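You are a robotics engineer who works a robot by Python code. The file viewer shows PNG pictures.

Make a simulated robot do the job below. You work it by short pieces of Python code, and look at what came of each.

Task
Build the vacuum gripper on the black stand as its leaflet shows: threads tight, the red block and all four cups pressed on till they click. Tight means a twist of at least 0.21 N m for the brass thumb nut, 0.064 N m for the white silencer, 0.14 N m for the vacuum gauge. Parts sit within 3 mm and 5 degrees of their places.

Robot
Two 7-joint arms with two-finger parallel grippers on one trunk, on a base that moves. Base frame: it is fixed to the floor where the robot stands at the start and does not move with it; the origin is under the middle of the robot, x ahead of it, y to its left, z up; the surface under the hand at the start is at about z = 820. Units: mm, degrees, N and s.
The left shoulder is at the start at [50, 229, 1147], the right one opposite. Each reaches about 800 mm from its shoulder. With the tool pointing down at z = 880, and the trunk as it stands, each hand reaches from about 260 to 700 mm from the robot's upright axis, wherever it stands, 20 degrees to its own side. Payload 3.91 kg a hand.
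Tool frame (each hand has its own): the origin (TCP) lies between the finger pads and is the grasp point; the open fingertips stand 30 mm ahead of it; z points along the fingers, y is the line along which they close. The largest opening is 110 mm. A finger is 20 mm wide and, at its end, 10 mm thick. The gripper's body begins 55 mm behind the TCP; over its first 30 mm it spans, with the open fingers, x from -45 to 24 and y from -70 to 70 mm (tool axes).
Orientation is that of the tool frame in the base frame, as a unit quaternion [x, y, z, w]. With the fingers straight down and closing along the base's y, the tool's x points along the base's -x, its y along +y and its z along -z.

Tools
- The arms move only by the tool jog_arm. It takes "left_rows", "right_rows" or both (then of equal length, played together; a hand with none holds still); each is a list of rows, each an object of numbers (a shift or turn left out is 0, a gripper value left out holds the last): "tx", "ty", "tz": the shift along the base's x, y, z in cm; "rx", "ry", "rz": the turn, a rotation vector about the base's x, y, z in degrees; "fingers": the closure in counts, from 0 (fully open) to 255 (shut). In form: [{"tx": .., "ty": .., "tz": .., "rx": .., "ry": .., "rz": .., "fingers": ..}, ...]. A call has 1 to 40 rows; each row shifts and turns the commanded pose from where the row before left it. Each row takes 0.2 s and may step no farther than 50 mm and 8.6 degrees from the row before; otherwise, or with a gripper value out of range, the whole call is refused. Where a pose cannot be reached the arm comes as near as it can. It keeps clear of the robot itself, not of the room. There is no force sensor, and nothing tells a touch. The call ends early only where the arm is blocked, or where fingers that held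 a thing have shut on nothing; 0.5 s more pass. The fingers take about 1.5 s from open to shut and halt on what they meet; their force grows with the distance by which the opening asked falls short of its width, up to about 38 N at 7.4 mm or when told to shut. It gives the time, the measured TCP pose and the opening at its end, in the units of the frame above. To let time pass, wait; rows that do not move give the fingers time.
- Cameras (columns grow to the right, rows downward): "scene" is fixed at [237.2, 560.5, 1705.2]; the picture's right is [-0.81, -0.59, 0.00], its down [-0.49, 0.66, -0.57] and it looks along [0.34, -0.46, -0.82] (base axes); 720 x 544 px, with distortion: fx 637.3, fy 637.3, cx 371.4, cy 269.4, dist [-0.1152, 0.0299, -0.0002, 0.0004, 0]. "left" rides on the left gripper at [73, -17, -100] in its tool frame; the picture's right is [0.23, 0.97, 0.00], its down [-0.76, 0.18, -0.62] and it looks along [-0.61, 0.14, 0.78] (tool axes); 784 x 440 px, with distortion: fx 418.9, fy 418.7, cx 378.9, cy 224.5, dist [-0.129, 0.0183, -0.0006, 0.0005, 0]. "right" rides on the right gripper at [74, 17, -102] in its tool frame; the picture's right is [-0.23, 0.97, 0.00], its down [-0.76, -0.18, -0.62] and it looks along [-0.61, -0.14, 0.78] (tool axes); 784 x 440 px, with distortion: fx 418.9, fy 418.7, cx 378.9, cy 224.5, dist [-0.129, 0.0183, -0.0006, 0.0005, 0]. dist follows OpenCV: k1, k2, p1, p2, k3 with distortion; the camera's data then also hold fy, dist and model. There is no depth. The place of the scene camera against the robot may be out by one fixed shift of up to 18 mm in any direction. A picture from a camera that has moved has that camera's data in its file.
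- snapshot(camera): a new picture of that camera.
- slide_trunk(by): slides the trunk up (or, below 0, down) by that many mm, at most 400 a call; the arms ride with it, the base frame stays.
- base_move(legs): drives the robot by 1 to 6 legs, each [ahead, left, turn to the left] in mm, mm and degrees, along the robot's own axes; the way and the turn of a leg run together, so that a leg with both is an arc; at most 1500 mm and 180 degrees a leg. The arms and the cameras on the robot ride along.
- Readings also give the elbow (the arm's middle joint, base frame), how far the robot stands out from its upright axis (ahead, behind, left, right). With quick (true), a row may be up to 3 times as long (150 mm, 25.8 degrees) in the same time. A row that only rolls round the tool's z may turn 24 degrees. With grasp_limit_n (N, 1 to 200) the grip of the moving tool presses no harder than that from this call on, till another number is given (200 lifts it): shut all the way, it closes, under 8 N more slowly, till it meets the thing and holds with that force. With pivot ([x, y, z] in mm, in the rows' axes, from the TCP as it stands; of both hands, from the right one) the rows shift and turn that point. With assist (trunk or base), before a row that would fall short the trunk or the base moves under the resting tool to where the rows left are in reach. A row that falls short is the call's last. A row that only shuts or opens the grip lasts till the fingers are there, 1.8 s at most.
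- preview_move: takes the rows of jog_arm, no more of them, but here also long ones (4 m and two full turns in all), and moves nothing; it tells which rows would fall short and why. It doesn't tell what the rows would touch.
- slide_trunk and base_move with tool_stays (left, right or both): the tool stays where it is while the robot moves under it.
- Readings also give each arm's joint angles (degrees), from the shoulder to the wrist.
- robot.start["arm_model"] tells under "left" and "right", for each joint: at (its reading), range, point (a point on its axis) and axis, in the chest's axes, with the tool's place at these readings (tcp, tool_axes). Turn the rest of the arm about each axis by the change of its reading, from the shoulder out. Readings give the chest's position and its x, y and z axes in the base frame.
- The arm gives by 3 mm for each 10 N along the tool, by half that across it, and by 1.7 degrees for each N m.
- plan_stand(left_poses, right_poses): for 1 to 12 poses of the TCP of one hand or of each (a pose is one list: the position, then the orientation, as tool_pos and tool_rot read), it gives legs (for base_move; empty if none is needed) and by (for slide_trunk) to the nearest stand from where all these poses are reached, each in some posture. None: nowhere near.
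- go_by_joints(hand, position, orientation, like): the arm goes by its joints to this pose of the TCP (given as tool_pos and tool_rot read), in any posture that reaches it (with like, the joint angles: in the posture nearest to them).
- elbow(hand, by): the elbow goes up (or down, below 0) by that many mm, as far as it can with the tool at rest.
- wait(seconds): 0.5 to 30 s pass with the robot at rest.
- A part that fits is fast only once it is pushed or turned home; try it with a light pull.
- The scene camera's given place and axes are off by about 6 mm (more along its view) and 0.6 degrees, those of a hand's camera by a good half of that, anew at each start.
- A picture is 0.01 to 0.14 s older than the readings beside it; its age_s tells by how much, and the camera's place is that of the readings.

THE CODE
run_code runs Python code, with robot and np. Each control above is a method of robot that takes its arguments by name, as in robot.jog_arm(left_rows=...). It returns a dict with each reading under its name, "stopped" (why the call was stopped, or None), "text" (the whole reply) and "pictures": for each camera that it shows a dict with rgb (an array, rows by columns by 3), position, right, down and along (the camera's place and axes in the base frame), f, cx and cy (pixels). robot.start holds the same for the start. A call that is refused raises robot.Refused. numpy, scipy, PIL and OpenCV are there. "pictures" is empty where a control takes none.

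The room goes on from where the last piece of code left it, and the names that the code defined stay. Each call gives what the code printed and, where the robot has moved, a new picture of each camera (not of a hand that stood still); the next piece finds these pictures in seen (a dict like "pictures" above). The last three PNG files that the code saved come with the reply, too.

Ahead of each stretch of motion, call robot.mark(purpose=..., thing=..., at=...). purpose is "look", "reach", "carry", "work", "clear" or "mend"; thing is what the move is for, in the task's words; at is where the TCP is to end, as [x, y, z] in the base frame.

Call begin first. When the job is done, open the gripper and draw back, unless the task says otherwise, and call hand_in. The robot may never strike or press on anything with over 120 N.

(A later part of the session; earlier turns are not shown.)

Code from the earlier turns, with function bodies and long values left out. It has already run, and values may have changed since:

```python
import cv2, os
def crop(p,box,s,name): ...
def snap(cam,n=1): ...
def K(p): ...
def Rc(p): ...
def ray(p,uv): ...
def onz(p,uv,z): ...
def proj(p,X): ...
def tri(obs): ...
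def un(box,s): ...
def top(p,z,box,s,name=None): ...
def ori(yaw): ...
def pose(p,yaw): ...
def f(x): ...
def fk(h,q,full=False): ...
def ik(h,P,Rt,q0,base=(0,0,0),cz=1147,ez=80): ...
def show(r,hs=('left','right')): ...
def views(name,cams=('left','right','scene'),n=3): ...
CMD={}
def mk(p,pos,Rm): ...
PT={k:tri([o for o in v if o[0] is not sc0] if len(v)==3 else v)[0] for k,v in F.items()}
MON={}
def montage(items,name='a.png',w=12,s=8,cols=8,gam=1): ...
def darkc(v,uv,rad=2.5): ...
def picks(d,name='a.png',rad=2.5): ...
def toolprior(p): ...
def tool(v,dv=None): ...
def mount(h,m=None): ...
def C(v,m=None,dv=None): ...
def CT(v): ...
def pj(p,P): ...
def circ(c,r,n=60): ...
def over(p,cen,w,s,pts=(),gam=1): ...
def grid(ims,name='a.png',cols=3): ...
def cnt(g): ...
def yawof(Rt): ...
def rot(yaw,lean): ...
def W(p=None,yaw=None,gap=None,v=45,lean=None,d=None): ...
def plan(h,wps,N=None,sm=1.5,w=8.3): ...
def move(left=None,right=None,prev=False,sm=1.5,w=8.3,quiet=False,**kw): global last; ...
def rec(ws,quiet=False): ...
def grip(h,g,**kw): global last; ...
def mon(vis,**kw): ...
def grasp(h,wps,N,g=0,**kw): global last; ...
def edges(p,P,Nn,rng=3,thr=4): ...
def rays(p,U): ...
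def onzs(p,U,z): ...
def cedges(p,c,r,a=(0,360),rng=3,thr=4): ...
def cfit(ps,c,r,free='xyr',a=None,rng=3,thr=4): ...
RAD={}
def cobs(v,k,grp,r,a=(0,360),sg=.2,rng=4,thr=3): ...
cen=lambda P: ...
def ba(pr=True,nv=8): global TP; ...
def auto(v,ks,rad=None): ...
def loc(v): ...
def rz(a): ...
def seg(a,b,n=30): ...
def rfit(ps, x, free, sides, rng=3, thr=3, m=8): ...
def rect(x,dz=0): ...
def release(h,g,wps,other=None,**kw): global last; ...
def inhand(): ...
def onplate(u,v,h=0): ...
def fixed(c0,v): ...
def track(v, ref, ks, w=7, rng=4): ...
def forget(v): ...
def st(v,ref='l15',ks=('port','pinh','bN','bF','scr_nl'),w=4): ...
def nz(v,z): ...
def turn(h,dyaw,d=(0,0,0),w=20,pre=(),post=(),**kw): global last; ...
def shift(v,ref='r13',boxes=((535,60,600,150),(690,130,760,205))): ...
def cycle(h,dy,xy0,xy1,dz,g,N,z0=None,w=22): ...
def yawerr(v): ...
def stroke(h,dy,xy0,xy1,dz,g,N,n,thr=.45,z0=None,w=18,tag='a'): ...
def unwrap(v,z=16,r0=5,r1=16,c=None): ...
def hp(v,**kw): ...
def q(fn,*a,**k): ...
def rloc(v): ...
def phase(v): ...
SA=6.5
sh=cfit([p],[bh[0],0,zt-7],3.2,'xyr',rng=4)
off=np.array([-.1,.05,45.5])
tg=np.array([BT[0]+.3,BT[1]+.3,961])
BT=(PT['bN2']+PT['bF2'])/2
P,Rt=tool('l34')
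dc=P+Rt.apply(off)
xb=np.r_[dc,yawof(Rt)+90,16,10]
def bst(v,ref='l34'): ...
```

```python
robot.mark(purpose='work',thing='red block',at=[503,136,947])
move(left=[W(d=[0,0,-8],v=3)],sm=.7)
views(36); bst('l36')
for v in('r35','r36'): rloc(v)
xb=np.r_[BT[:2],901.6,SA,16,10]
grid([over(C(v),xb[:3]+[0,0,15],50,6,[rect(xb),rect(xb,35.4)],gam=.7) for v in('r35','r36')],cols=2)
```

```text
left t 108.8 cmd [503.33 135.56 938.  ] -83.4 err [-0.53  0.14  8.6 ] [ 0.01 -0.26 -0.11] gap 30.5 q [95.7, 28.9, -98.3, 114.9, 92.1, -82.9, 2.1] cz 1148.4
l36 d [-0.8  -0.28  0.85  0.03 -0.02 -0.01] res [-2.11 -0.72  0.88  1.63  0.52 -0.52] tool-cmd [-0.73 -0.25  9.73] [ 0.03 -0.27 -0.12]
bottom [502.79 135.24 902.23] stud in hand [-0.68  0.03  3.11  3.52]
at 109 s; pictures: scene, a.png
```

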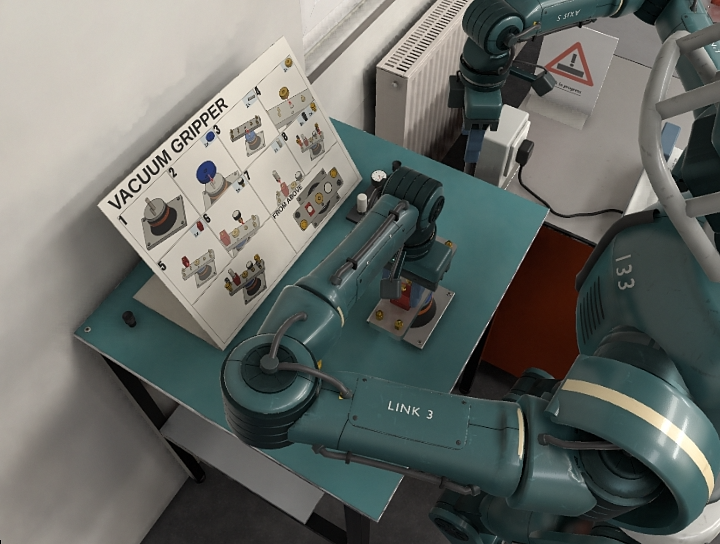

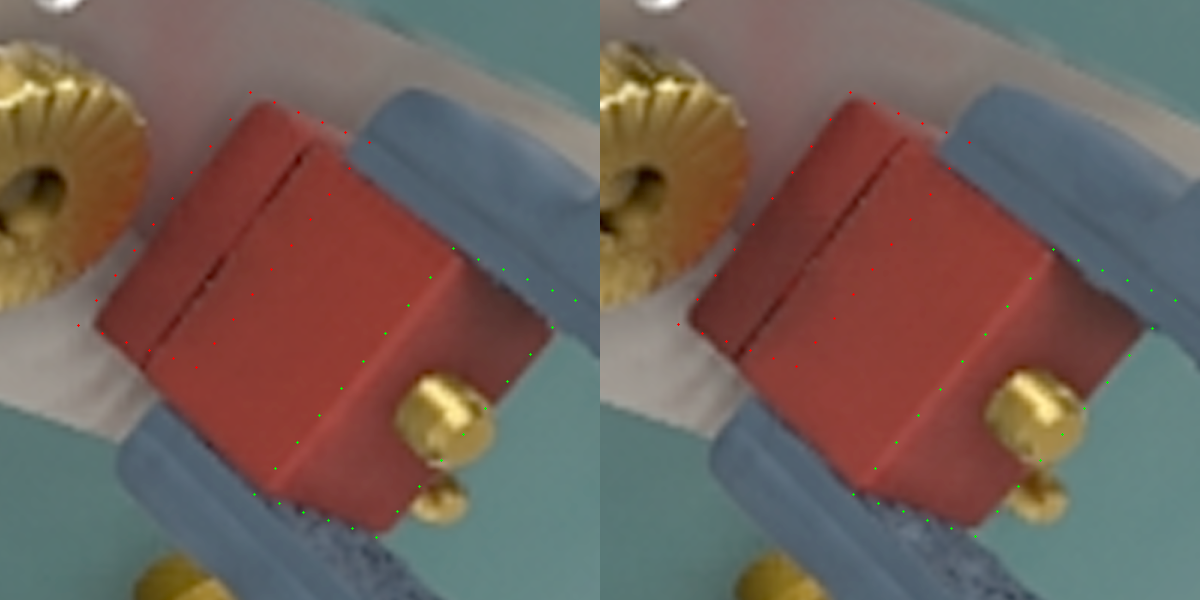

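```python
move(left=[W(d=[0,0,11.2],v=6)],sm=.7)
views(37); bst('l37'); rloc('r37')
grid([over(C(v),xb[:3]+[0,0,15],50,6,[rect(xb),rect(xb,35.4)],gam=.7) for v in('r36','r37')],cols=2)
```

```text
left t 109.6 cmd [503.33 135.56 949.2 ] -83.4 err [-0.53  0.14 -2.6 ] [-0.08 -0.19 -0.11] gap 30.5 q [95.8, 29.0, -98.2, 115.3, 92.2, -83.0, 2.3] cz 1145.3
l37 d [-0.81 -0.22  0.77  0.03 -0.02 -0.02] res [-1.96 -1.09  0.77  2.3   0.56 -0.5 ] tool-cmd [-0.72 -0.22 -1.53] [-0.01 -0.23 -0.12]
bottom [502.77 135.24 902.17] stud in hand [-0.66  0.05  3.11  3.52]
at 110 s; pictures: scene, a.png
```

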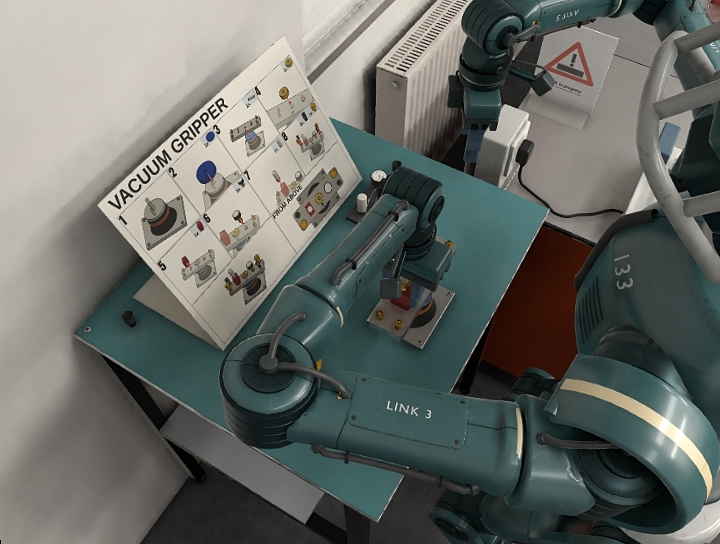

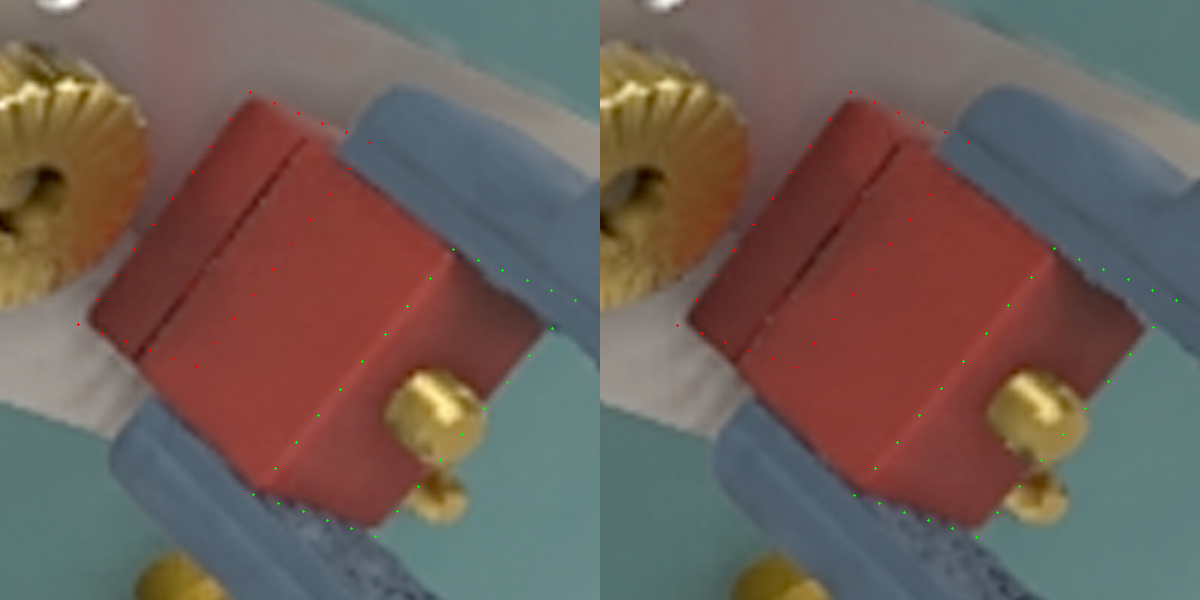

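```python
G=PT['gauge'].copy(); print(G,PT['sil'])
robot.mark(purpose='reach',thing='vacuum gauge',at=[float(G[0]),float(G[1]),881])
release('left',44,[W(d=[0,0,42],v=28,yaw=-88),W([565,320,1060],yaw=-175)],other=[W([G[0]-.3,G[1]+.5,945],yaw=15,gap=46),W([G[0]-.3,G[1]+.5,906],v=15)])
views(38)
i=cobs('r38','gauge','g',13.08,rng=6,sg=.3); loc('r38')
mon({'r38':'hscr sil lps lps2','l38':'scr_fl scr_fr pNL pFL pNR pFR port2 nut2'},w=20,s=7,cols=4)
grid([over(C(v),G-[0,0,20],w,250/w,[circ(G,14.5),circ(G-[0,0,16],14.5),circ(G-[0,0,39],7,20)],gam=.55) for v,w in(('r38',75),('r32',35),('s0',25),('l1',35),('l19',45),('r1',35))],'b.png')
```

```text
[697.32 -76.28 865.14] [690.19 -16.93 867.55]
left t 113.3 cmd [ 565.  320. 1060.] -175.0 err [-1.   0.2 -1.1] [-0.12  0.01  0.04] gap 43.9 q [102.2, 55.1, -86.6, 106.2, 100.7, -100.8, -122.7] cz 1144.9
right t 113.3 cmd [697.02 -75.78 906.  ] 15.0 err [0.38 0.38 0.7 ] [-0.03  0.23  0.17] gap 45.7 q [90.0, 24.0, -100.0, 68.4, -86.2, 80.9, -151.1] cz 1144.9
circle [697.25 -75.85 865.14  13.06] n [90] med 0.04
r38 d [ 0.06 -0.41  0.03 -0.   -0.    0.  ] res [-0.13  0.02] tool-cmd [ 0.33 -0.42 -0.37] [-0.1   0.21  0.12]
at 113 s; pictures: scene, right, left, a.png, b.png
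```

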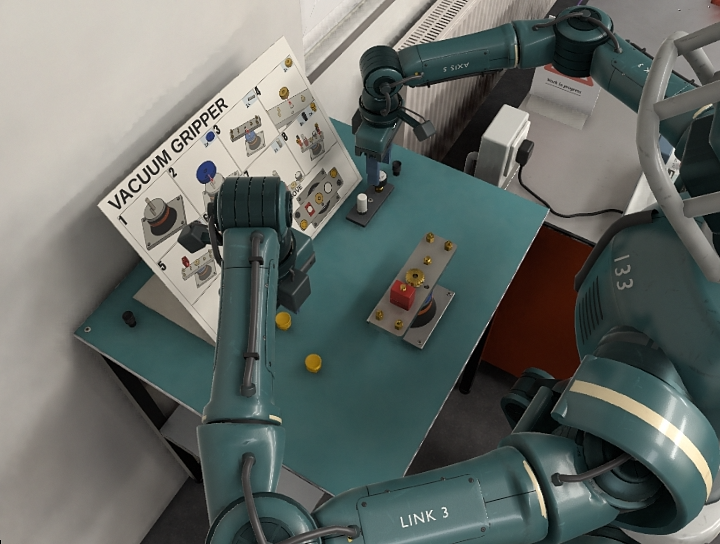

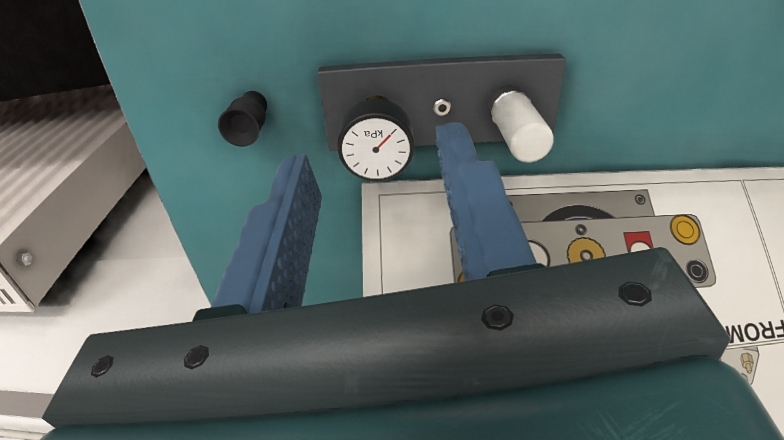

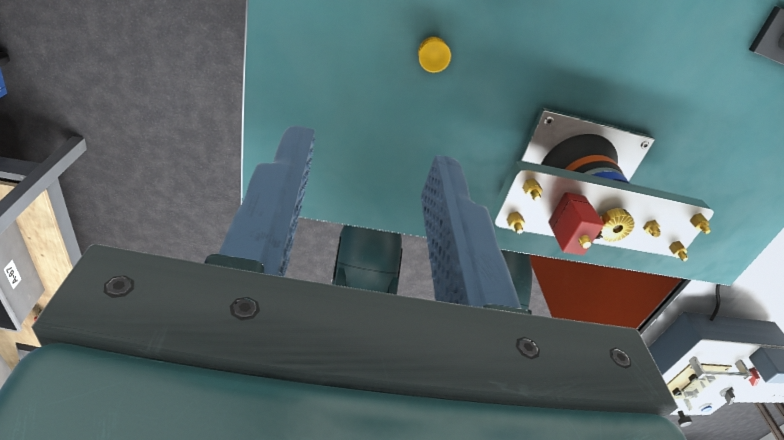

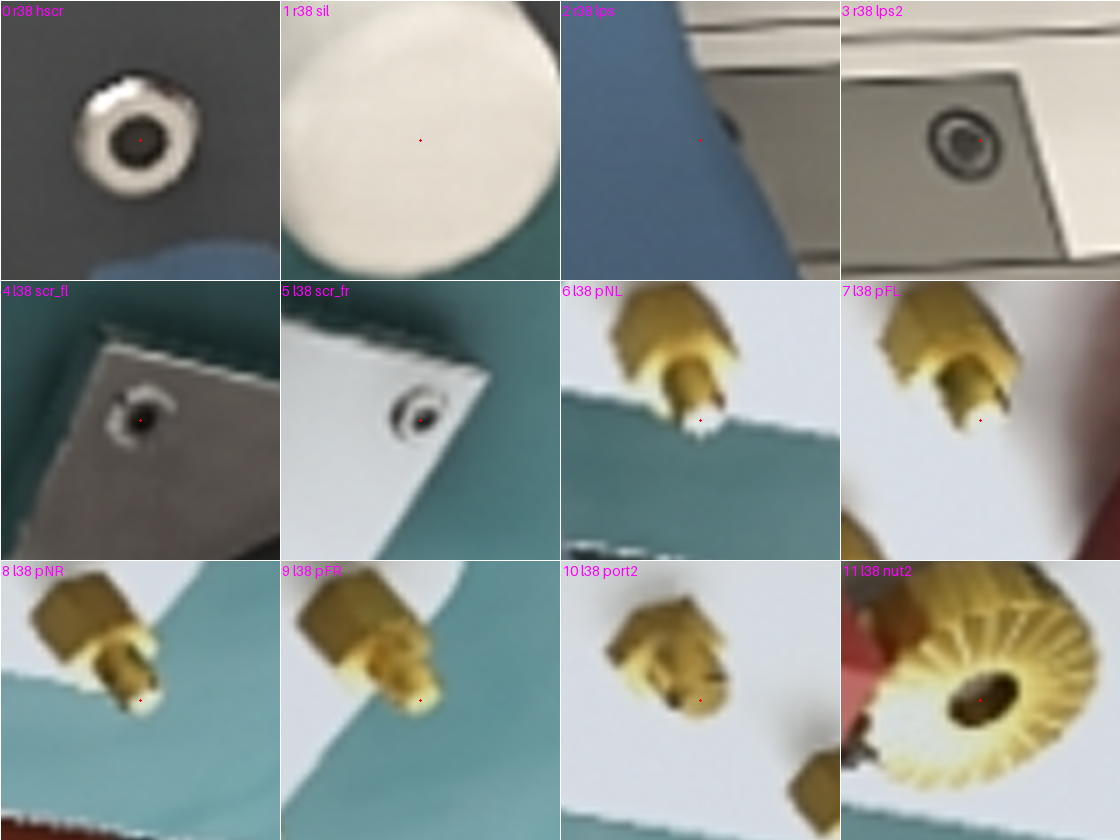

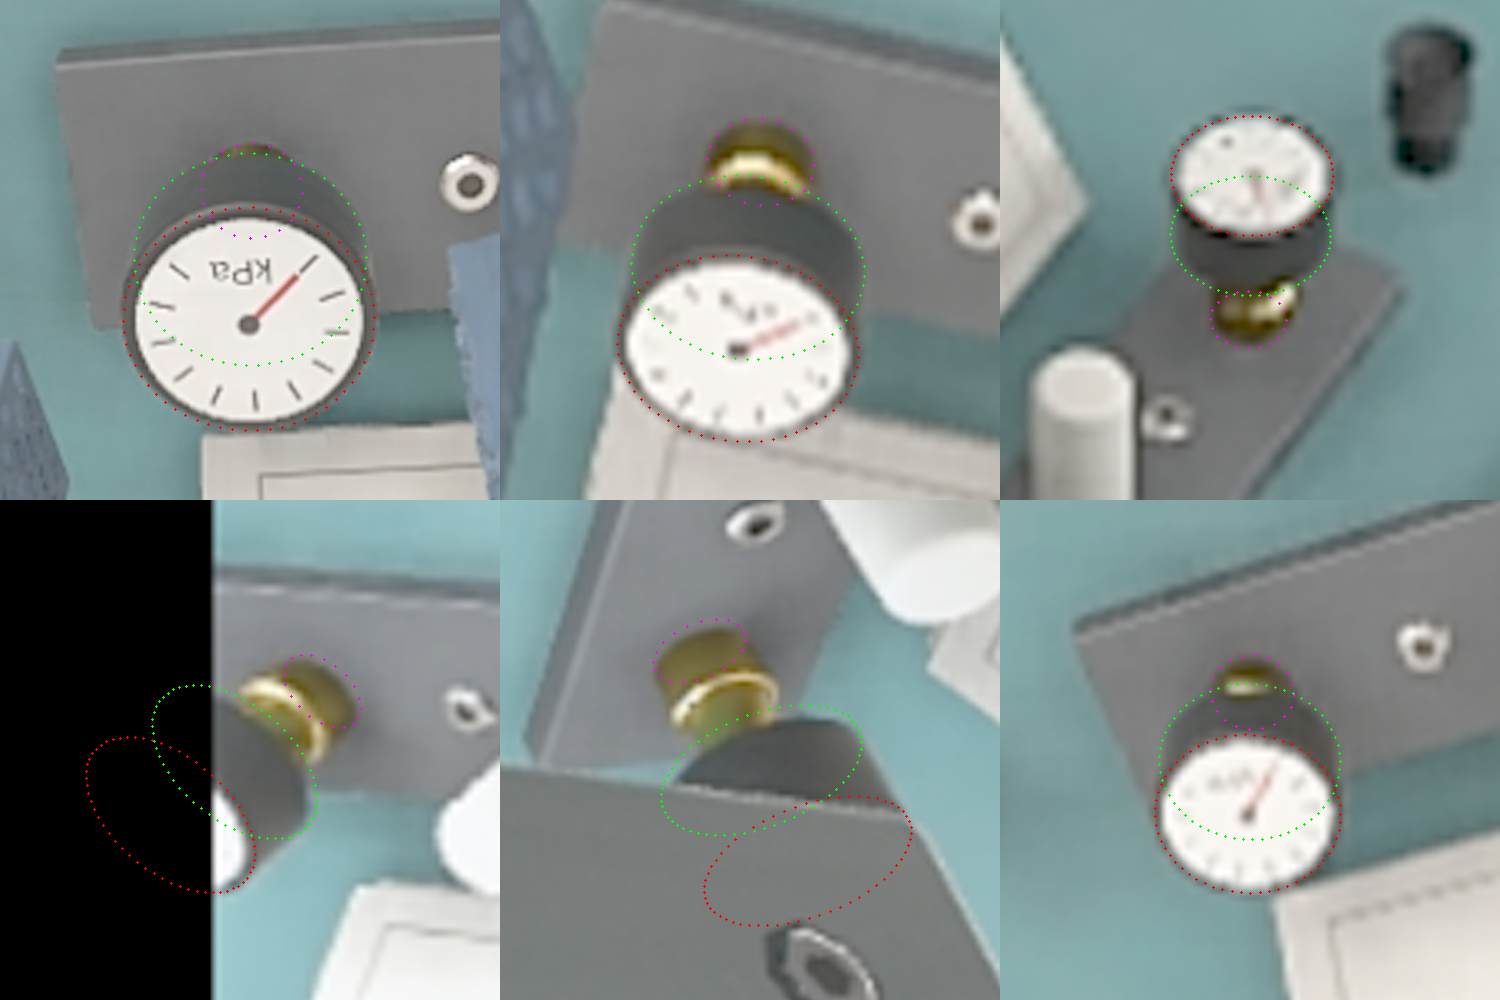

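```python
picks({0:(138,142)},rad=5.5); picks({3:(964,145,.3),4:(142,420),5:(423,419),6:(703,420,.3),7:(984,420),8:(143,700,.3),9:(421,699),10:(705,699)},rad=3)
q(cobs,'l38','nut2','nuth',4.3,rng=2,sg=.3); q(cobs,'l38','y1','y',12.06,rng=3,sg=.3); cobs('r38','sil',None,8.5,a=(-90,180),rng=3,sg=.5)
ba(['gauge','sil','port2','pNR','pFR','y1'],2)
e=tool('r38')[0]-CMD['right'][0]; G=PT['gauge']
grasp('right',[W([G[0]-e[0],G[1]-e[1],877],v=12)],20,sm=1)
views(39,('right',)); zt=tool('r39')[0][2]-G[2]; print(zt)
gh=cfit([CT('r39')],[0,0,zt],RAD['g'],'xyz',rng=6)
robot.mark(purpose='carry',thing='vacuum gauge',at=[512,52,960])
move(right=[W(d=[0,0,5],v=3)],sm=.5)
views(40,('right',)); g2=cfit([CT('r40')],gh[:3],RAD['g'],'xyz',rng=6); print(tool('r40')[0]-tool('r39')[0])
```

```text
circle [690.35 -17.09 867.55   8.35] n [66] med 0.05
chi2 128.0 dof 349 [ 9.73 55.69 30.15] {'blue': 29.57, 'fl': 29.5, 'y': 12.07, 'g': 13.08, 'nuth': 4.29}
left [ 6.13  0.92 -7.61 -0.36  0.01 -0.13] [0.22 0.16 0.59 0.04 0.04 0.05]
right [ 1.16  2.   -1.42  0.06  0.09 -0.02] [0.26 0.22 0.61 0.05 0.06 0.05]
l38 [-0.2   0.16 -0.13  0.02  0.01 -0.  ] [ 564.54  320.12 1058.7 ] ('tool-cmd', array([-0.46,  0.12, -1.3 ]), array([-0.08,  0.08,  0.01]))
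r38 [-0.2  -0.34  0.31 -0.    0.01  0.03] [697.1  -76.13 905.91] ('tool-cmd', array([ 0.08, -0.35, -0.09]), array([-0.1 ,  0.22,  0.15]))
gauge [697.17 -76.23 865.27] [0.49 0.28 0.87]
sil [690.2  -16.91 867.55] [0.34 0.27 0.68]
port2 [512.14  52.2  913.45] [0.19 0.22 0.61]
pNR [500.77  10.78 919.5 ] [0.27 0.33 0.61]
pFR [532.59  14.11 919.49] [0.31 0.37 0.61]
y1 [566.36 272.02 846.78] [0.21 0.24 0.64]
right t 115.6 cmd [697.09 -75.88 877.  ] 15.0 err [0.61 0.68 0.  ] [-0.03  0.23  0.06] gap 28.6 q [87.2, 23.2, -100.8, 66.9, -87.6, 78.2, -151.4] cz 1144.9
10.999959034558174
circle [ 0.15 -0.16 12.08 13.08] n [90] med 0.03
right t 116.6 cmd [697.09 -75.88 882.  ] 15.0 err [0.31 0.78 0.1 ] [-0.03  0.23  0.06] gap 28.6 q [87.7, 23.3, -100.6, 67.2, -87.4, 78.7, -151.3] cz 1144.9
circle [ 0.14 -0.15 12.1  13.08] n [90] med 0.03
[0.16 0.61 5.41]
at 117 s; pictures: scene, right
```

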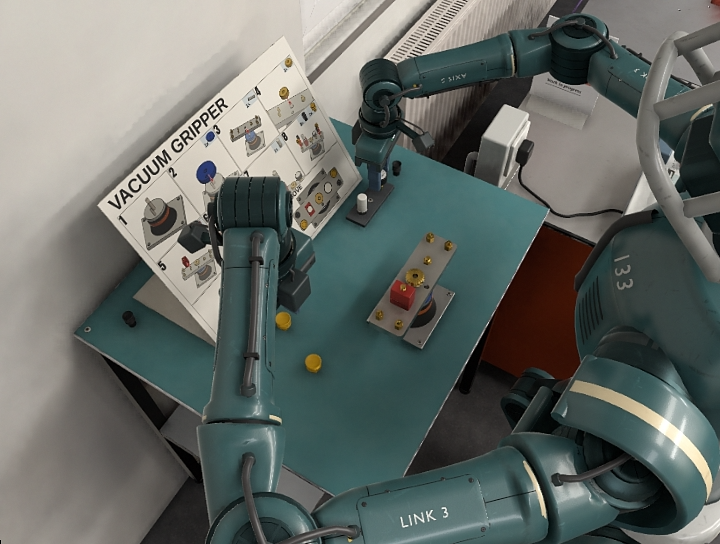

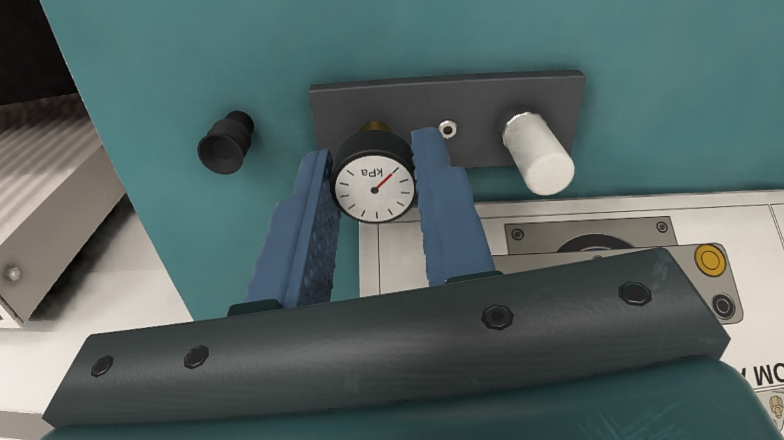

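```python
off=np.array([.2,-.15,51.5]); T_=PT['port2']
tg=np.array([T_[0]-.4,T_[1]+.4,970])
move(right=[W(d=[0,0,22],v=14),W([650,-45,992],yaw=38),W([tg[0],tg[1],990],yaw=70),W(tg,yaw=72,v=12)])
views(41)
mon({'r41':'pNR pFR nut2 scr_nr scr_nl scr_fl scr_fr y2'},w=20,s=7,cols=4)
```

```text
right t 119.4 cmd [511.74  52.6  970.  ] 72.0 err [-1.34 -1.    0.6 ] [ 0.07 -0.09 -0.3 ] gap 28.6 q [98.0, 19.6, -96.2, 107.3, -84.0, 84.4, -164.7] cz 1145.7
at 119 s; pictures: scene, right, a.png
```

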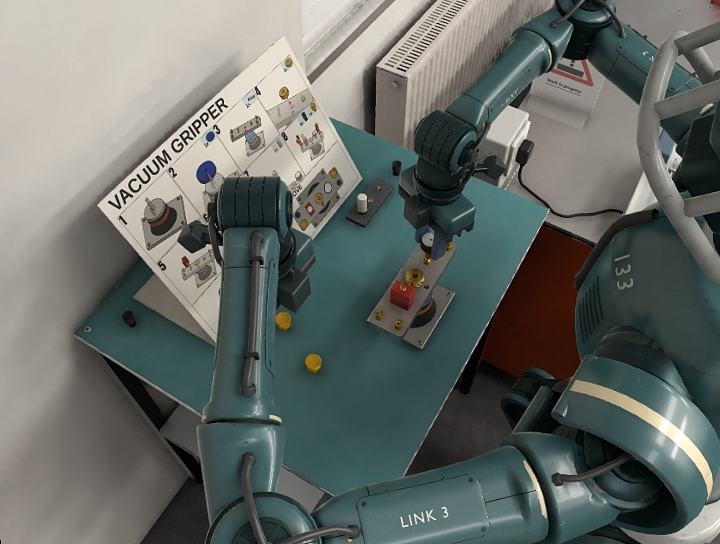

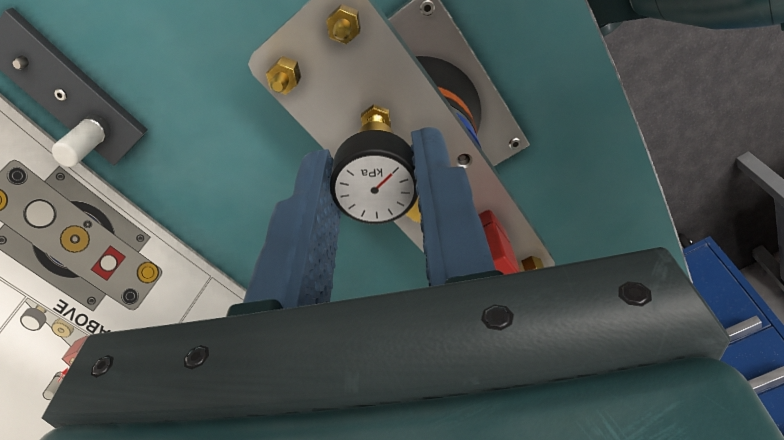

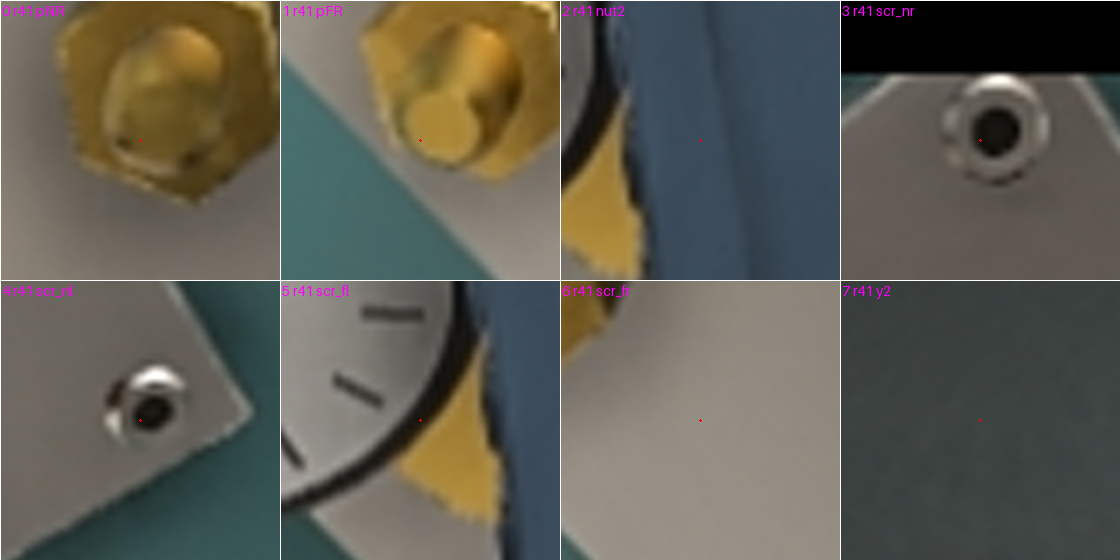

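```python
picks({0:(160,124),1:(442,128,.3),3:(995,131),4:(153,412)},rad=4.3); loc('r41'); track('r41','r32',['hscr']); track('r41','r11',['lps','lps2'],w=5)
ba(['port2','pNR','pFR'],1); T_=PT['port2']
g2=cfit([CT('r41')],gh[:3],RAD['g'],'xyz',rng=3)
P,Rt=tool('r41'); dc=P+Rt.apply(off); print(dc,dc-T_)
def lloc(v):
    q(track,v,'l38',['scr_fl','scr_fr'],w=6); q(cobs,v,'y1',None,12.06,rng=3,sg=.3); q(loc,v); forget(v)
lloc('l41'); gt=P+Rt.apply(g2[:3]); print(gt,cfit([C('l41')],gt,RAD['g'],'xy',rng=3))
grid([over(C('l41'),dc+[0,0,15],45,7,[circ(dc,7,24),circ(gt,13.08),circ(T_,3.2,12)],gam=.7)],cols=1)
```

```text
r41 d [ 1.26 -0.11  0.36  0.   -0.01 -0.  ] res [ 0.79  0.73 -0.59 -0.39 -0.4  -0.01  0.22  0.16] tool-cmd [ 0.11 -0.55  0.34] [ 0.01 -0.11 -0.32]
  hscr [-0.38 -0.12] 0.94;
  lps [ 2.75 -2.12] 0.47;  lps2 [-0.25 -0.5 ] 0.46;
chi2 133.0 dof 359 [ 9.73 55.69 30.15] {'blue': 29.58, 'fl': 29.5, 'y': 12.07, 'g': 13.09, 'nuth': 4.29}
left [ 6.11  0.93 -7.57 -0.36  0.01 -0.12] [0.22 0.16 0.59 0.04 0.04 0.05]
right [ 1.14  2.03 -1.45  0.08  0.1  -0.02] [0.25 0.21 0.6  0.05 0.05 0.05]
r41 [ 1.15 -0.05  0.36 -0.01 -0.03  0.02] [511.73  52.11 970.35] ('tool-cmd', array([-0.01, -0.49,  0.35]), array([ 0.01, -0.13, -0.3 ]))
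port2 [512.09  52.2  913.39] [0.19 0.22 0.6 ]
pNR [500.74  10.7  919.43] [0.23 0.24 0.61]
pFR [532.54  14.24 919.42] [0.24 0.22 0.61]
circle [ 0.12 -0.18 12.12 13.09] n [90] med 0.03
[511.92  51.88 918.85] [-0.17 -0.32  5.46]
circle [511.78  51.67 958.23  13.09] n [88] med 0.1
[511.88  51.94 958.23] [511.78  51.67 958.23  13.09]
at 119 s; pictures: a.png
```

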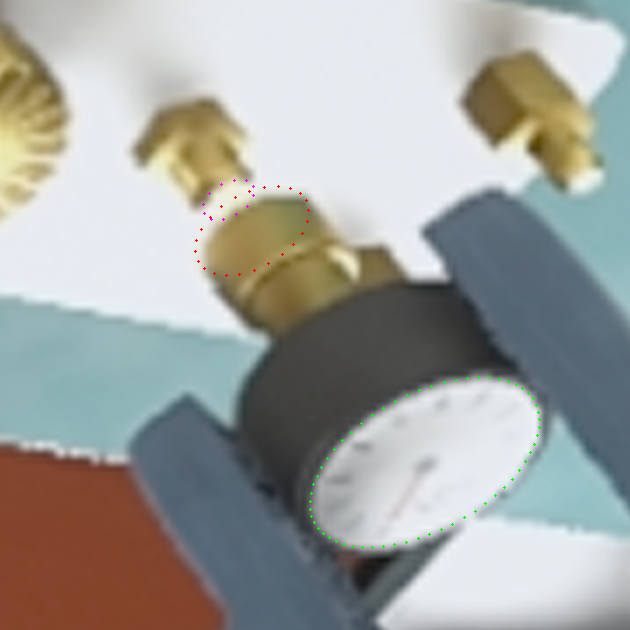

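```python
def gz(v,z):
    lloc(v); x=q(cfit,[C(v)],[512.05,52.0,z],RAD['g'],'xz',rng=4); return x
def needle(v):
    p=CT(v); x=q(cfit,[p],gh[:3],RAD['g'],'xyz',rng=6); a=np.radians(np.arange(0,360,.5)); rr=np.arange(3,7,.2)
    P=x[:3]-[0,0,.3]+np.stack([rr[:,None]*np.cos(a),rr[:,None]*np.sin(a),0*rr[:,None]*a],-1); u=pj(p,P).astype('f4'); im=cv2.remap(p['rgb'],u[...,0],u[...,1],cv2.INTER_CUBIC).astype('f4')
    e=(im[...,0]-im[...,1]).mean(0); e=np.clip(e-np.median(e)-.4*(e.max()-np.median(e)),0,None)
    return round(float(np.degrees(np.angle((e*np.exp(1j*a)).sum()))),1),x[:3]
move(right=[W(d=[.2,.4,-4],v=4),W(d=[0,0,-8],v=3)],sm=.7)
views(42); print(gz('l42',947.5),needle('r42')); q(track,'r42','r41',['pNR','pFR','scr_nl'],w=6); loc('r42'); forget('r42')
```

```text
right t 120.6 cmd [511.94  53.   958.  ] 72.0 err [0.16 0.1  1.8 ] [ 0.07 -0.09 -0.3 ] gap 28.6 q [96.9, 19.4, -97.0, 107.2, -85.2, 83.6, -164.7] cz 1148.2
[512.1   52.   947.46  13.09] (52.4, array([ 0.01, -0.2 , 12.38]))
r42 d [ 0.56  0.26  0.27 -0.03 -0.02 -0.  ] res [ 1.37  0.07 -1.3   0.46 -0.44 -0.62] tool-cmd [ 0.14 -0.48  1.62] [-0.04 -0.03 -0.26]
at 121 s; pictures: scene, right
```

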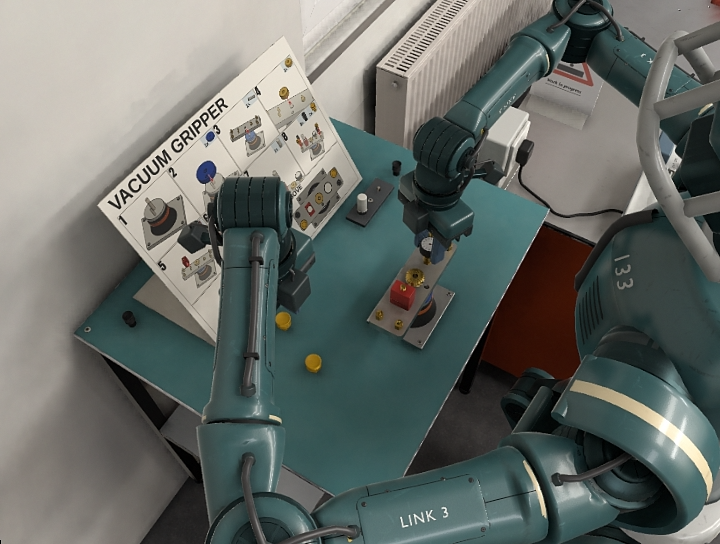

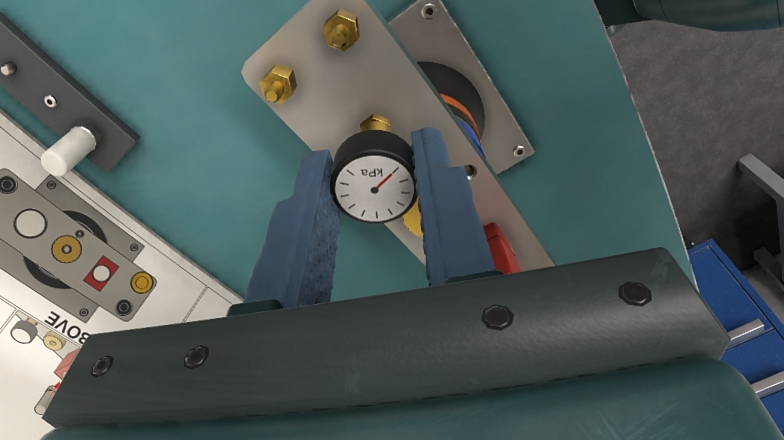

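```python
robot.mark(purpose='work',thing='vacuum gauge',at=[512,52,956])
turn('right',-332,[0,0,-1.8],w=20)
views(43); print(gz('l43',946.5),needle('r43'),yawerr('r43'),tool('r43')[0]-CMD['right'][0])
```

```text
right t 124.6 cmd [511.94  53.   956.2 ] -260.0 err [0.56 0.8  1.7 ] [ 0.    0.   -0.43] gap 28.6 q [110.6, 15.9, -112.0, 107.1, -74.7, 69.6, 164.9] cz 1148.7
[512.14  52.   946.38  13.09] (52.5, array([-0.02, -0.19, 12.4 ])) -0.4024596467768078 [0.19 0.25 0.9 ]
at 125 s; pictures: scene, right
```

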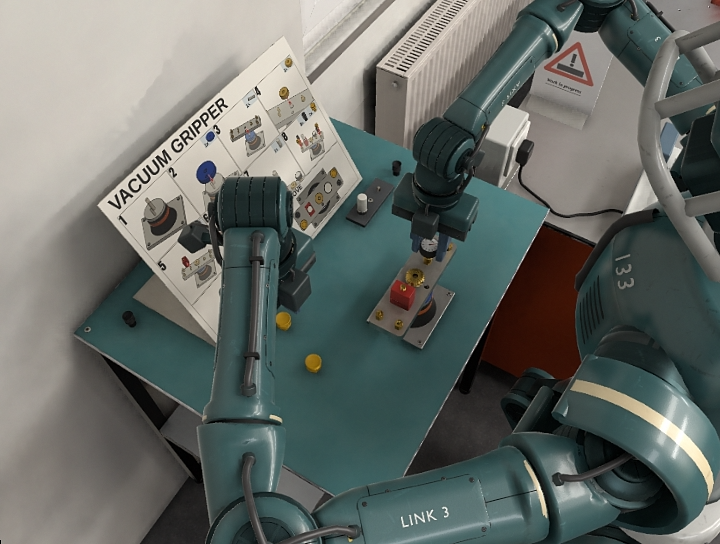

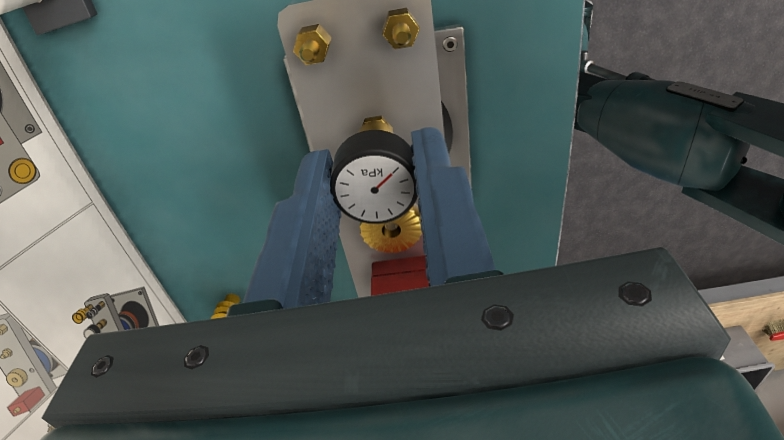

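```python
def gstroke(n,N=24,tag='g'):
    turn('right',330,[0,-.1,0],w=22,pre=[dict(fingers=cnt(39))],post=[dict(fingers=255)],grasp_limit_n=N)
    views(tag+'0',('right',),1); a0,c0=needle('r'+tag+'0'); print(a0,c0,yawerr('r'+tag+'0'))
    for i in range(n):
        turn('right',-330/n,[0,0,-1.1/n],w=20); v='r'+tag+str(i+1)
        views(v[1:],('right','left'),1); a,c=needle(v); print(a,c,yawerr(v),gz('l'+v[1:],945))
        if abs((a-a0+180)%360-180)>3: return True
    return False
done=gstroke(2)
```

```text
right t 129.6 cmd [511.94  52.9  956.2 ] 70.0 err [ 0.56 -0.2   0.2 ] [-0.16  0.03  0.05] gap 28.5 q [96.4, 19.4, -96.8, 107.1, -85.6, 83.8, -162.9] cz 1146.5
24.0 [ 0.3  -0.2  10.87] -0.020015560312206616
right t 132.0 cmd [511.94  52.9  955.65] -95.0 err [-1.04 -2.    1.05] [-0.08  0.08 -0.27] gap 28.5 q [102.0, 18.6, -102.9, 107.2, -81.6, 78.2, 1.6] cz 1146.9
23.9 [ 0.21 -0.22 11.  ] -0.29600049526895045 [512.14  52.   945.68  13.09]
right t 134.3 cmd [511.94  52.9  955.1 ] -260.0 err [-1.34  0.6   0.8 ] [-0.09  0.07 -0.34] gap 28.5 q [110.0, 16.0, -111.8, 107.1, -75.3, 69.7, 165.1] cz 1147.5
24.0 [ 0.23 -0.2  10.96] -0.4106605683144823 [512.26  52.   945.27  13.09]
at 134 s; pictures: scene
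```

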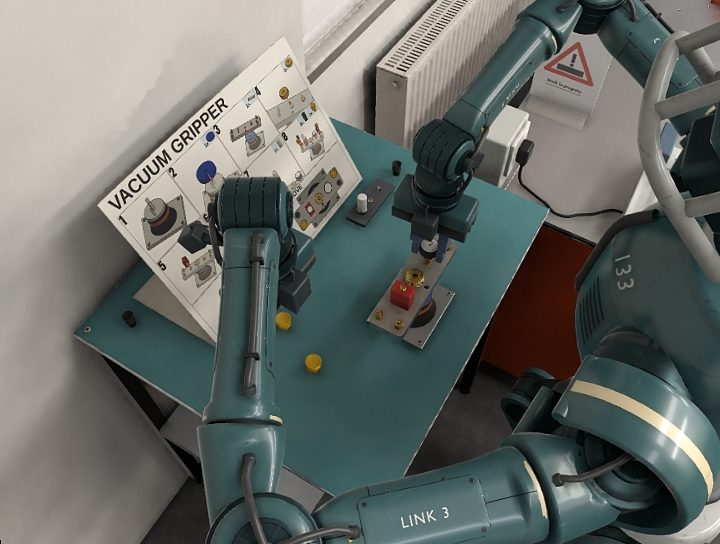

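```python
done=gstroke(3); views(44)
lloc('l44'); grid([over(C('l44'),T_+[0,0,5],40,8,gam=.7)],cols=1); print(done)
```

```text
right t 139.2 cmd [511.94  52.8  955.1 ] 70.0 err [ 0.06  0.5  -0.7 ] [-0.07  0.09 -0.11] gap 27.8 q [96.3, 19.4, -97.0, 107.1, -85.6, 83.6, -162.9] cz 1146.5
-4.2 [ 0.13 -0.2  10.26] -0.09756779327596432
right t 141.0 cmd [511.94  52.8  954.73] -40.0 err [-0.54 -0.2  -0.63] [-0.15 -0.07 -0.35] gap 27.8 q [99.8, 19.0, -100.8, 107.1, -83.2, 80.1, -53.1] cz 1146.1
-4.3 [ 0.12 -0.21 10.27] -0.3129938604201461 [512.03  52.   944.83  13.09]
right t 142.8 cmd [511.94  52.8  954.37] -150.0 err [-0.64 -0.2  -0.27] [-0.28  0.16 -0.2 ] gap 27.8 q [102.9, 18.2, -104.3, 107.1, -80.9, 77.0, 56.5] cz 1147.3
-4.3 [ 0.07 -0.2  10.32] -0.19900579566617596 [512.1   52.   944.51  13.09]
right t 144.7 cmd [511.94  52.8  954.  ] -260.0 err [-0.64  0.1  -0.2 ] [ 0.07  0.09 -0.51] gap 27.8 q [109.2, 16.3, -111.1, 107.2, -76.0, 70.3, 165.5] cz 1147.2
-4.3 [ 0.07 -0.21 10.34] -0.5361142078510436 [512.11  52.   944.11  13.09]
False
at 145 s; pictures: scene, a.png
```

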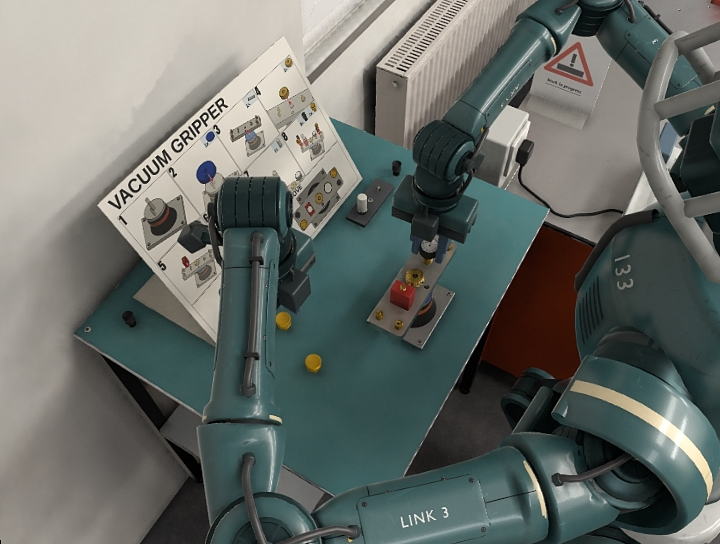

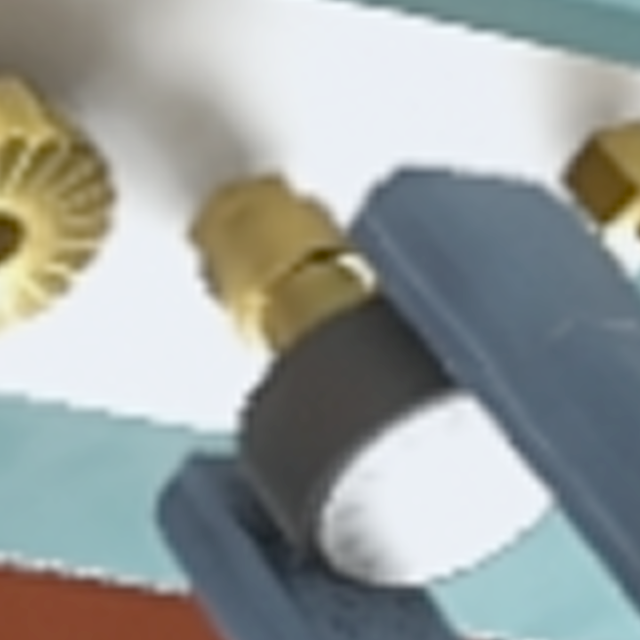

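```python
done=gstroke(4,N=26); views(45); print(done)
```

```text
right t 149.8 cmd [511.94  52.7  954.  ] 70.0 err [ 0.56  0.4  -0.6 ] [-0.04  0.25  0.05] gap 27.8 q [96.2, 19.5, -97.5, 107.0, -85.7, 83.1, -163.2] cz 1147.8
-32.6 [-0.6  -0.18  9.3 ] 0.07512099050659651
right t 151.4 cmd [511.94  52.7  953.72] -12.5 err [ 0.46  0.5  -0.62] [ 0.11 -0.01  0.1 ] gap 27.8 q [98.1, 19.3, -99.5, 107.3, -84.6, 81.2, -80.7] cz 1147.1
-32.6 [-0.62 -0.2   9.32] 0.09603485672563349 [512.09  52.   943.86  13.09]
right t 152.9 cmd [511.94  52.7  953.45] -95.0 err [ 0.56  0.5  -0.55] [-0.07  0.25  0.54] gap 28.5 q [100.4, 18.7, -101.9, 107.0, -82.7, 79.2, 1.1] cz 1146.6
-109.9 [-0.59 -0.22  9.36] 0.42786964443017095 [512.11  52.   943.77  13.09]
True
at 153 s; pictures: scene, right
```

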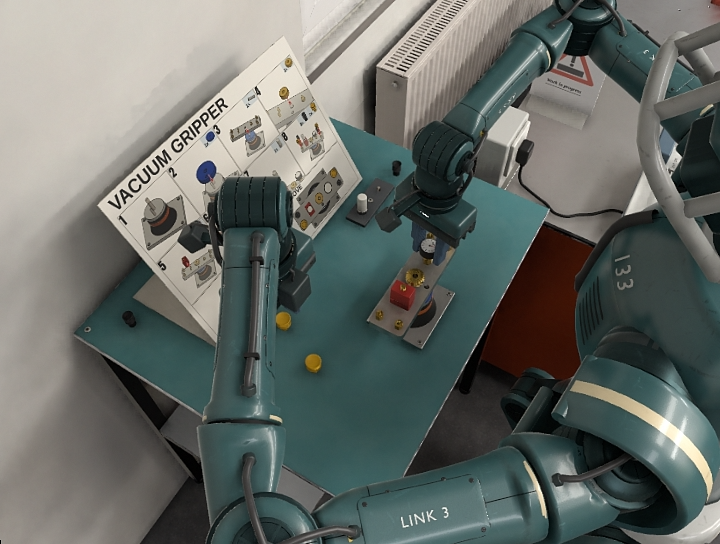

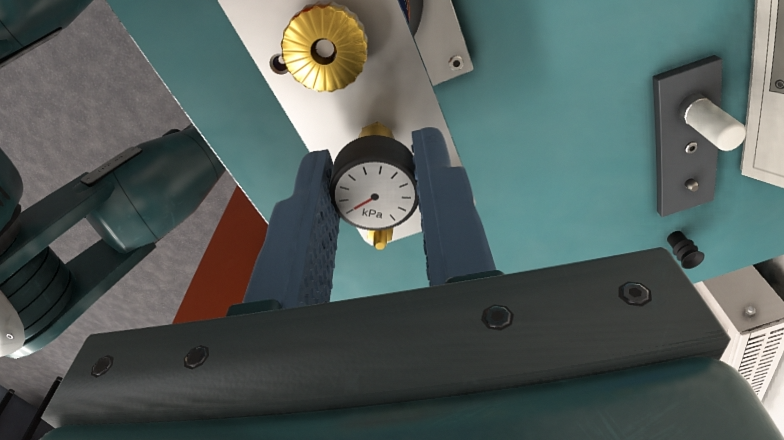

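```python
G=PT['sil'].copy()
robot.mark(purpose='reach',thing='white silencer',at=[float(G[0]),float(G[1]),878])
release('right',38,[W(d=[0,0,35],v=25,yaw=-88),W([G[0]-15,G[1]+5,975],yaw=5),W([G[0],G[1]+.3,935],yaw=15),W([G[0],G[1]+.3,908],v=15)])
views(46)
cobs('r46','sil',None,8.35,a=(-80,110),rng=6,sg=.4); loc('r46'); track('r46','r38',['hscr','lps2'],w=6); loc('r46')
PT['rs']=np.array([502.6,135.7,944.0]); lloc('l46')
mon({'l46':'rs','s46':'rs','r37':'rs','l37':'rs'},w=20,s=8,cols=4)
grid([over(C('r46'),G-[0,0,20],70,4,[circ(G,8.35),circ(G-[0,0,42],8.35)])],'b.png',cols=1)
```

```text
right t 157.5 cmd [690.16 -16.64 908.  ] 15.0 err [-0.86  0.14 -1.1 ] [ 0.11  0.01 -0.18] gap 37.3 q [88.9, 16.8, -98.1, 66.4, -87.5, 81.8, -145.4] cz 1146.9
circle [689.99 -16.06 867.47   8.35] n [48] med 0.04
r46 d [ 0.13 -0.83  0.06 -0.   -0.   -0.  ] res [-0.29  0.05] tool-cmd [-0.1  -0.66 -1.53] [ 0.12  0.07 -0.22]
  hscr [0.   0.12] 0.94;  lps2 [0.25 0.12] 0.84;
r46 d [ 0.11 -0.87  0.   -0.02  0.01  0.02] res [ 0.05  0.36 -0.4   0.22  0.02 -0.65] tool-cmd [-0.12 -0.7  -1.59] [ 0.1   0.08 -0.21]
at 158 s; pictures: scene, right, a.png, b.png
```

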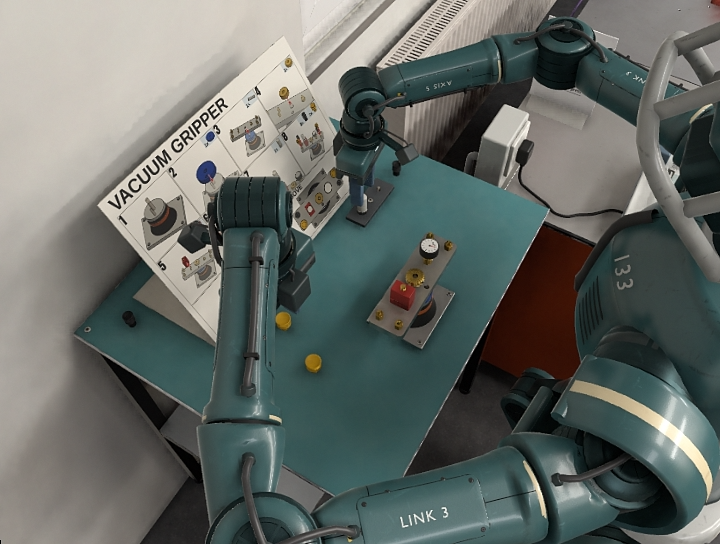

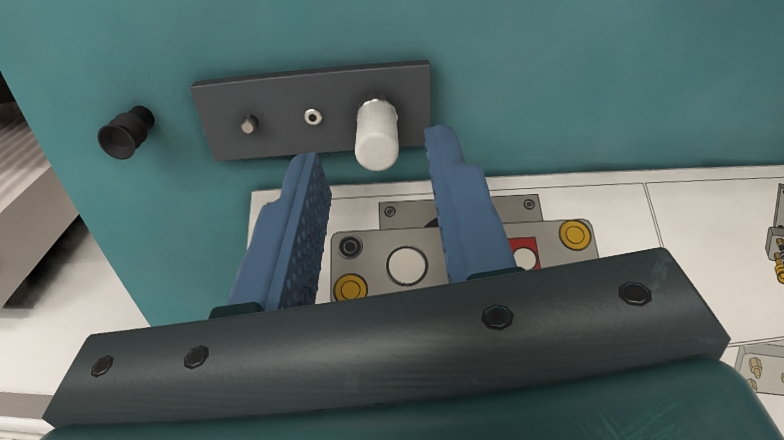

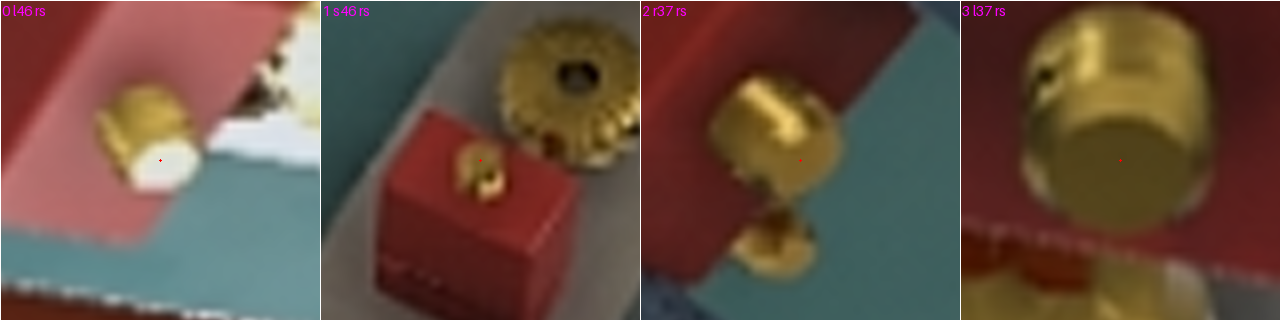

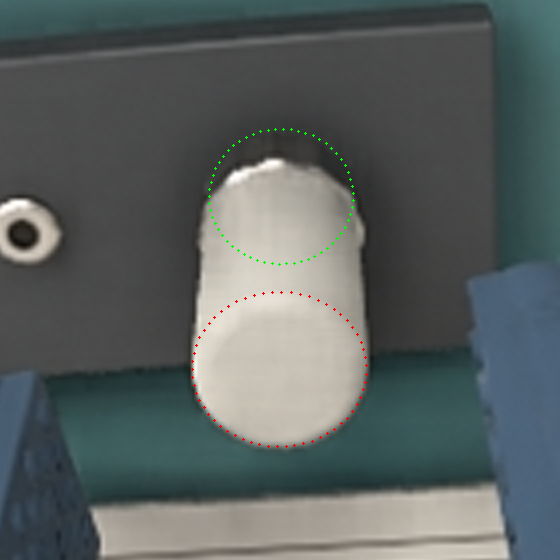

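```python
L_=MON['a.png']; uv=lambda i,xy:L_[i][2]+(np.array(xy)-L_[i][3])/L_[i][4]
PT['rs'],res=tri([(C('l46'),uv(0,(164,167))),(C('r37'),uv(2,(803,163))),(C('l37'),uv(3,(1121,174)))]); print(PT['rs'],res)
grasp('right',[W([G[0]+.1,G[1]+.7,877.5],v=12)],20,sm=1)
views(47,('right',)); q(track,'r47','r46',['hscr','lps2'],w=6); loc('r47'); zt=tool('r47')[0][2]-G[2]; print(zt)
sl=cfit([CT('r47')],[0,0,zt],8.35,'xyr',a=[(100,260)],rng=6)
T_=PT['rs']; off=np.array([sl[0],sl[1],zt+41.9])
tg=np.array([T_[0],T_[1]+.6,T_[2]+off[2]+6])
robot.mark(purpose='carry',thing='white silencer',at=[float(tg[0]),float(tg[1]),990])
move(right=[W(d=[0,0,22],v=10),W([640,25,1018],yaw=40),W([tg[0],tg[1],1018],yaw=76),W(tg,yaw=78,v=12)])
views(48)
mon({'r48':'pNL pFL nut2 scr_nr scr_nl scr_fl y2 y1'},w=20,s=7,cols=4)
```

```text
[502.59 135.47 944.68] [array([ 0.1, -0.2]), array([0.1, 0.1]), array([-0.4, -0. ])]
right t 159.8 cmd [690.26 -16.24 877.5 ] 15.0 err [-0.46 -0.76 -0.5 ] [ 0.11  0.01 -0.3 ] gap 15.8 q [86.9, 16.1, -100.8, 65.1, -87.6, 78.1, -145.8] cz 1147.5
r47 d [ 0.49 -0.57  0.17 -0.01 -0.    0.  ] res [-0.12  0.22 -0.1  -0.04] tool-cmd [-0.39 -1.86 -0.61] [ 0.07  0.13 -0.26]
9.413328939425355
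circle [-1.27 -0.53  9.41  7.42] n [38] med 0.11
right t 162.9 cmd [ 502.59  136.07 1001.99] 78.0 err [-1.99 -0.87 -1.49] [-0.02 -0.16 -0.18] gap 15.9 q [99.3, 4.5, -91.5, 95.8, -81.1, 88.3, -166.8] cz 1147.9
at 163 s; pictures: scene, right, a.png
```

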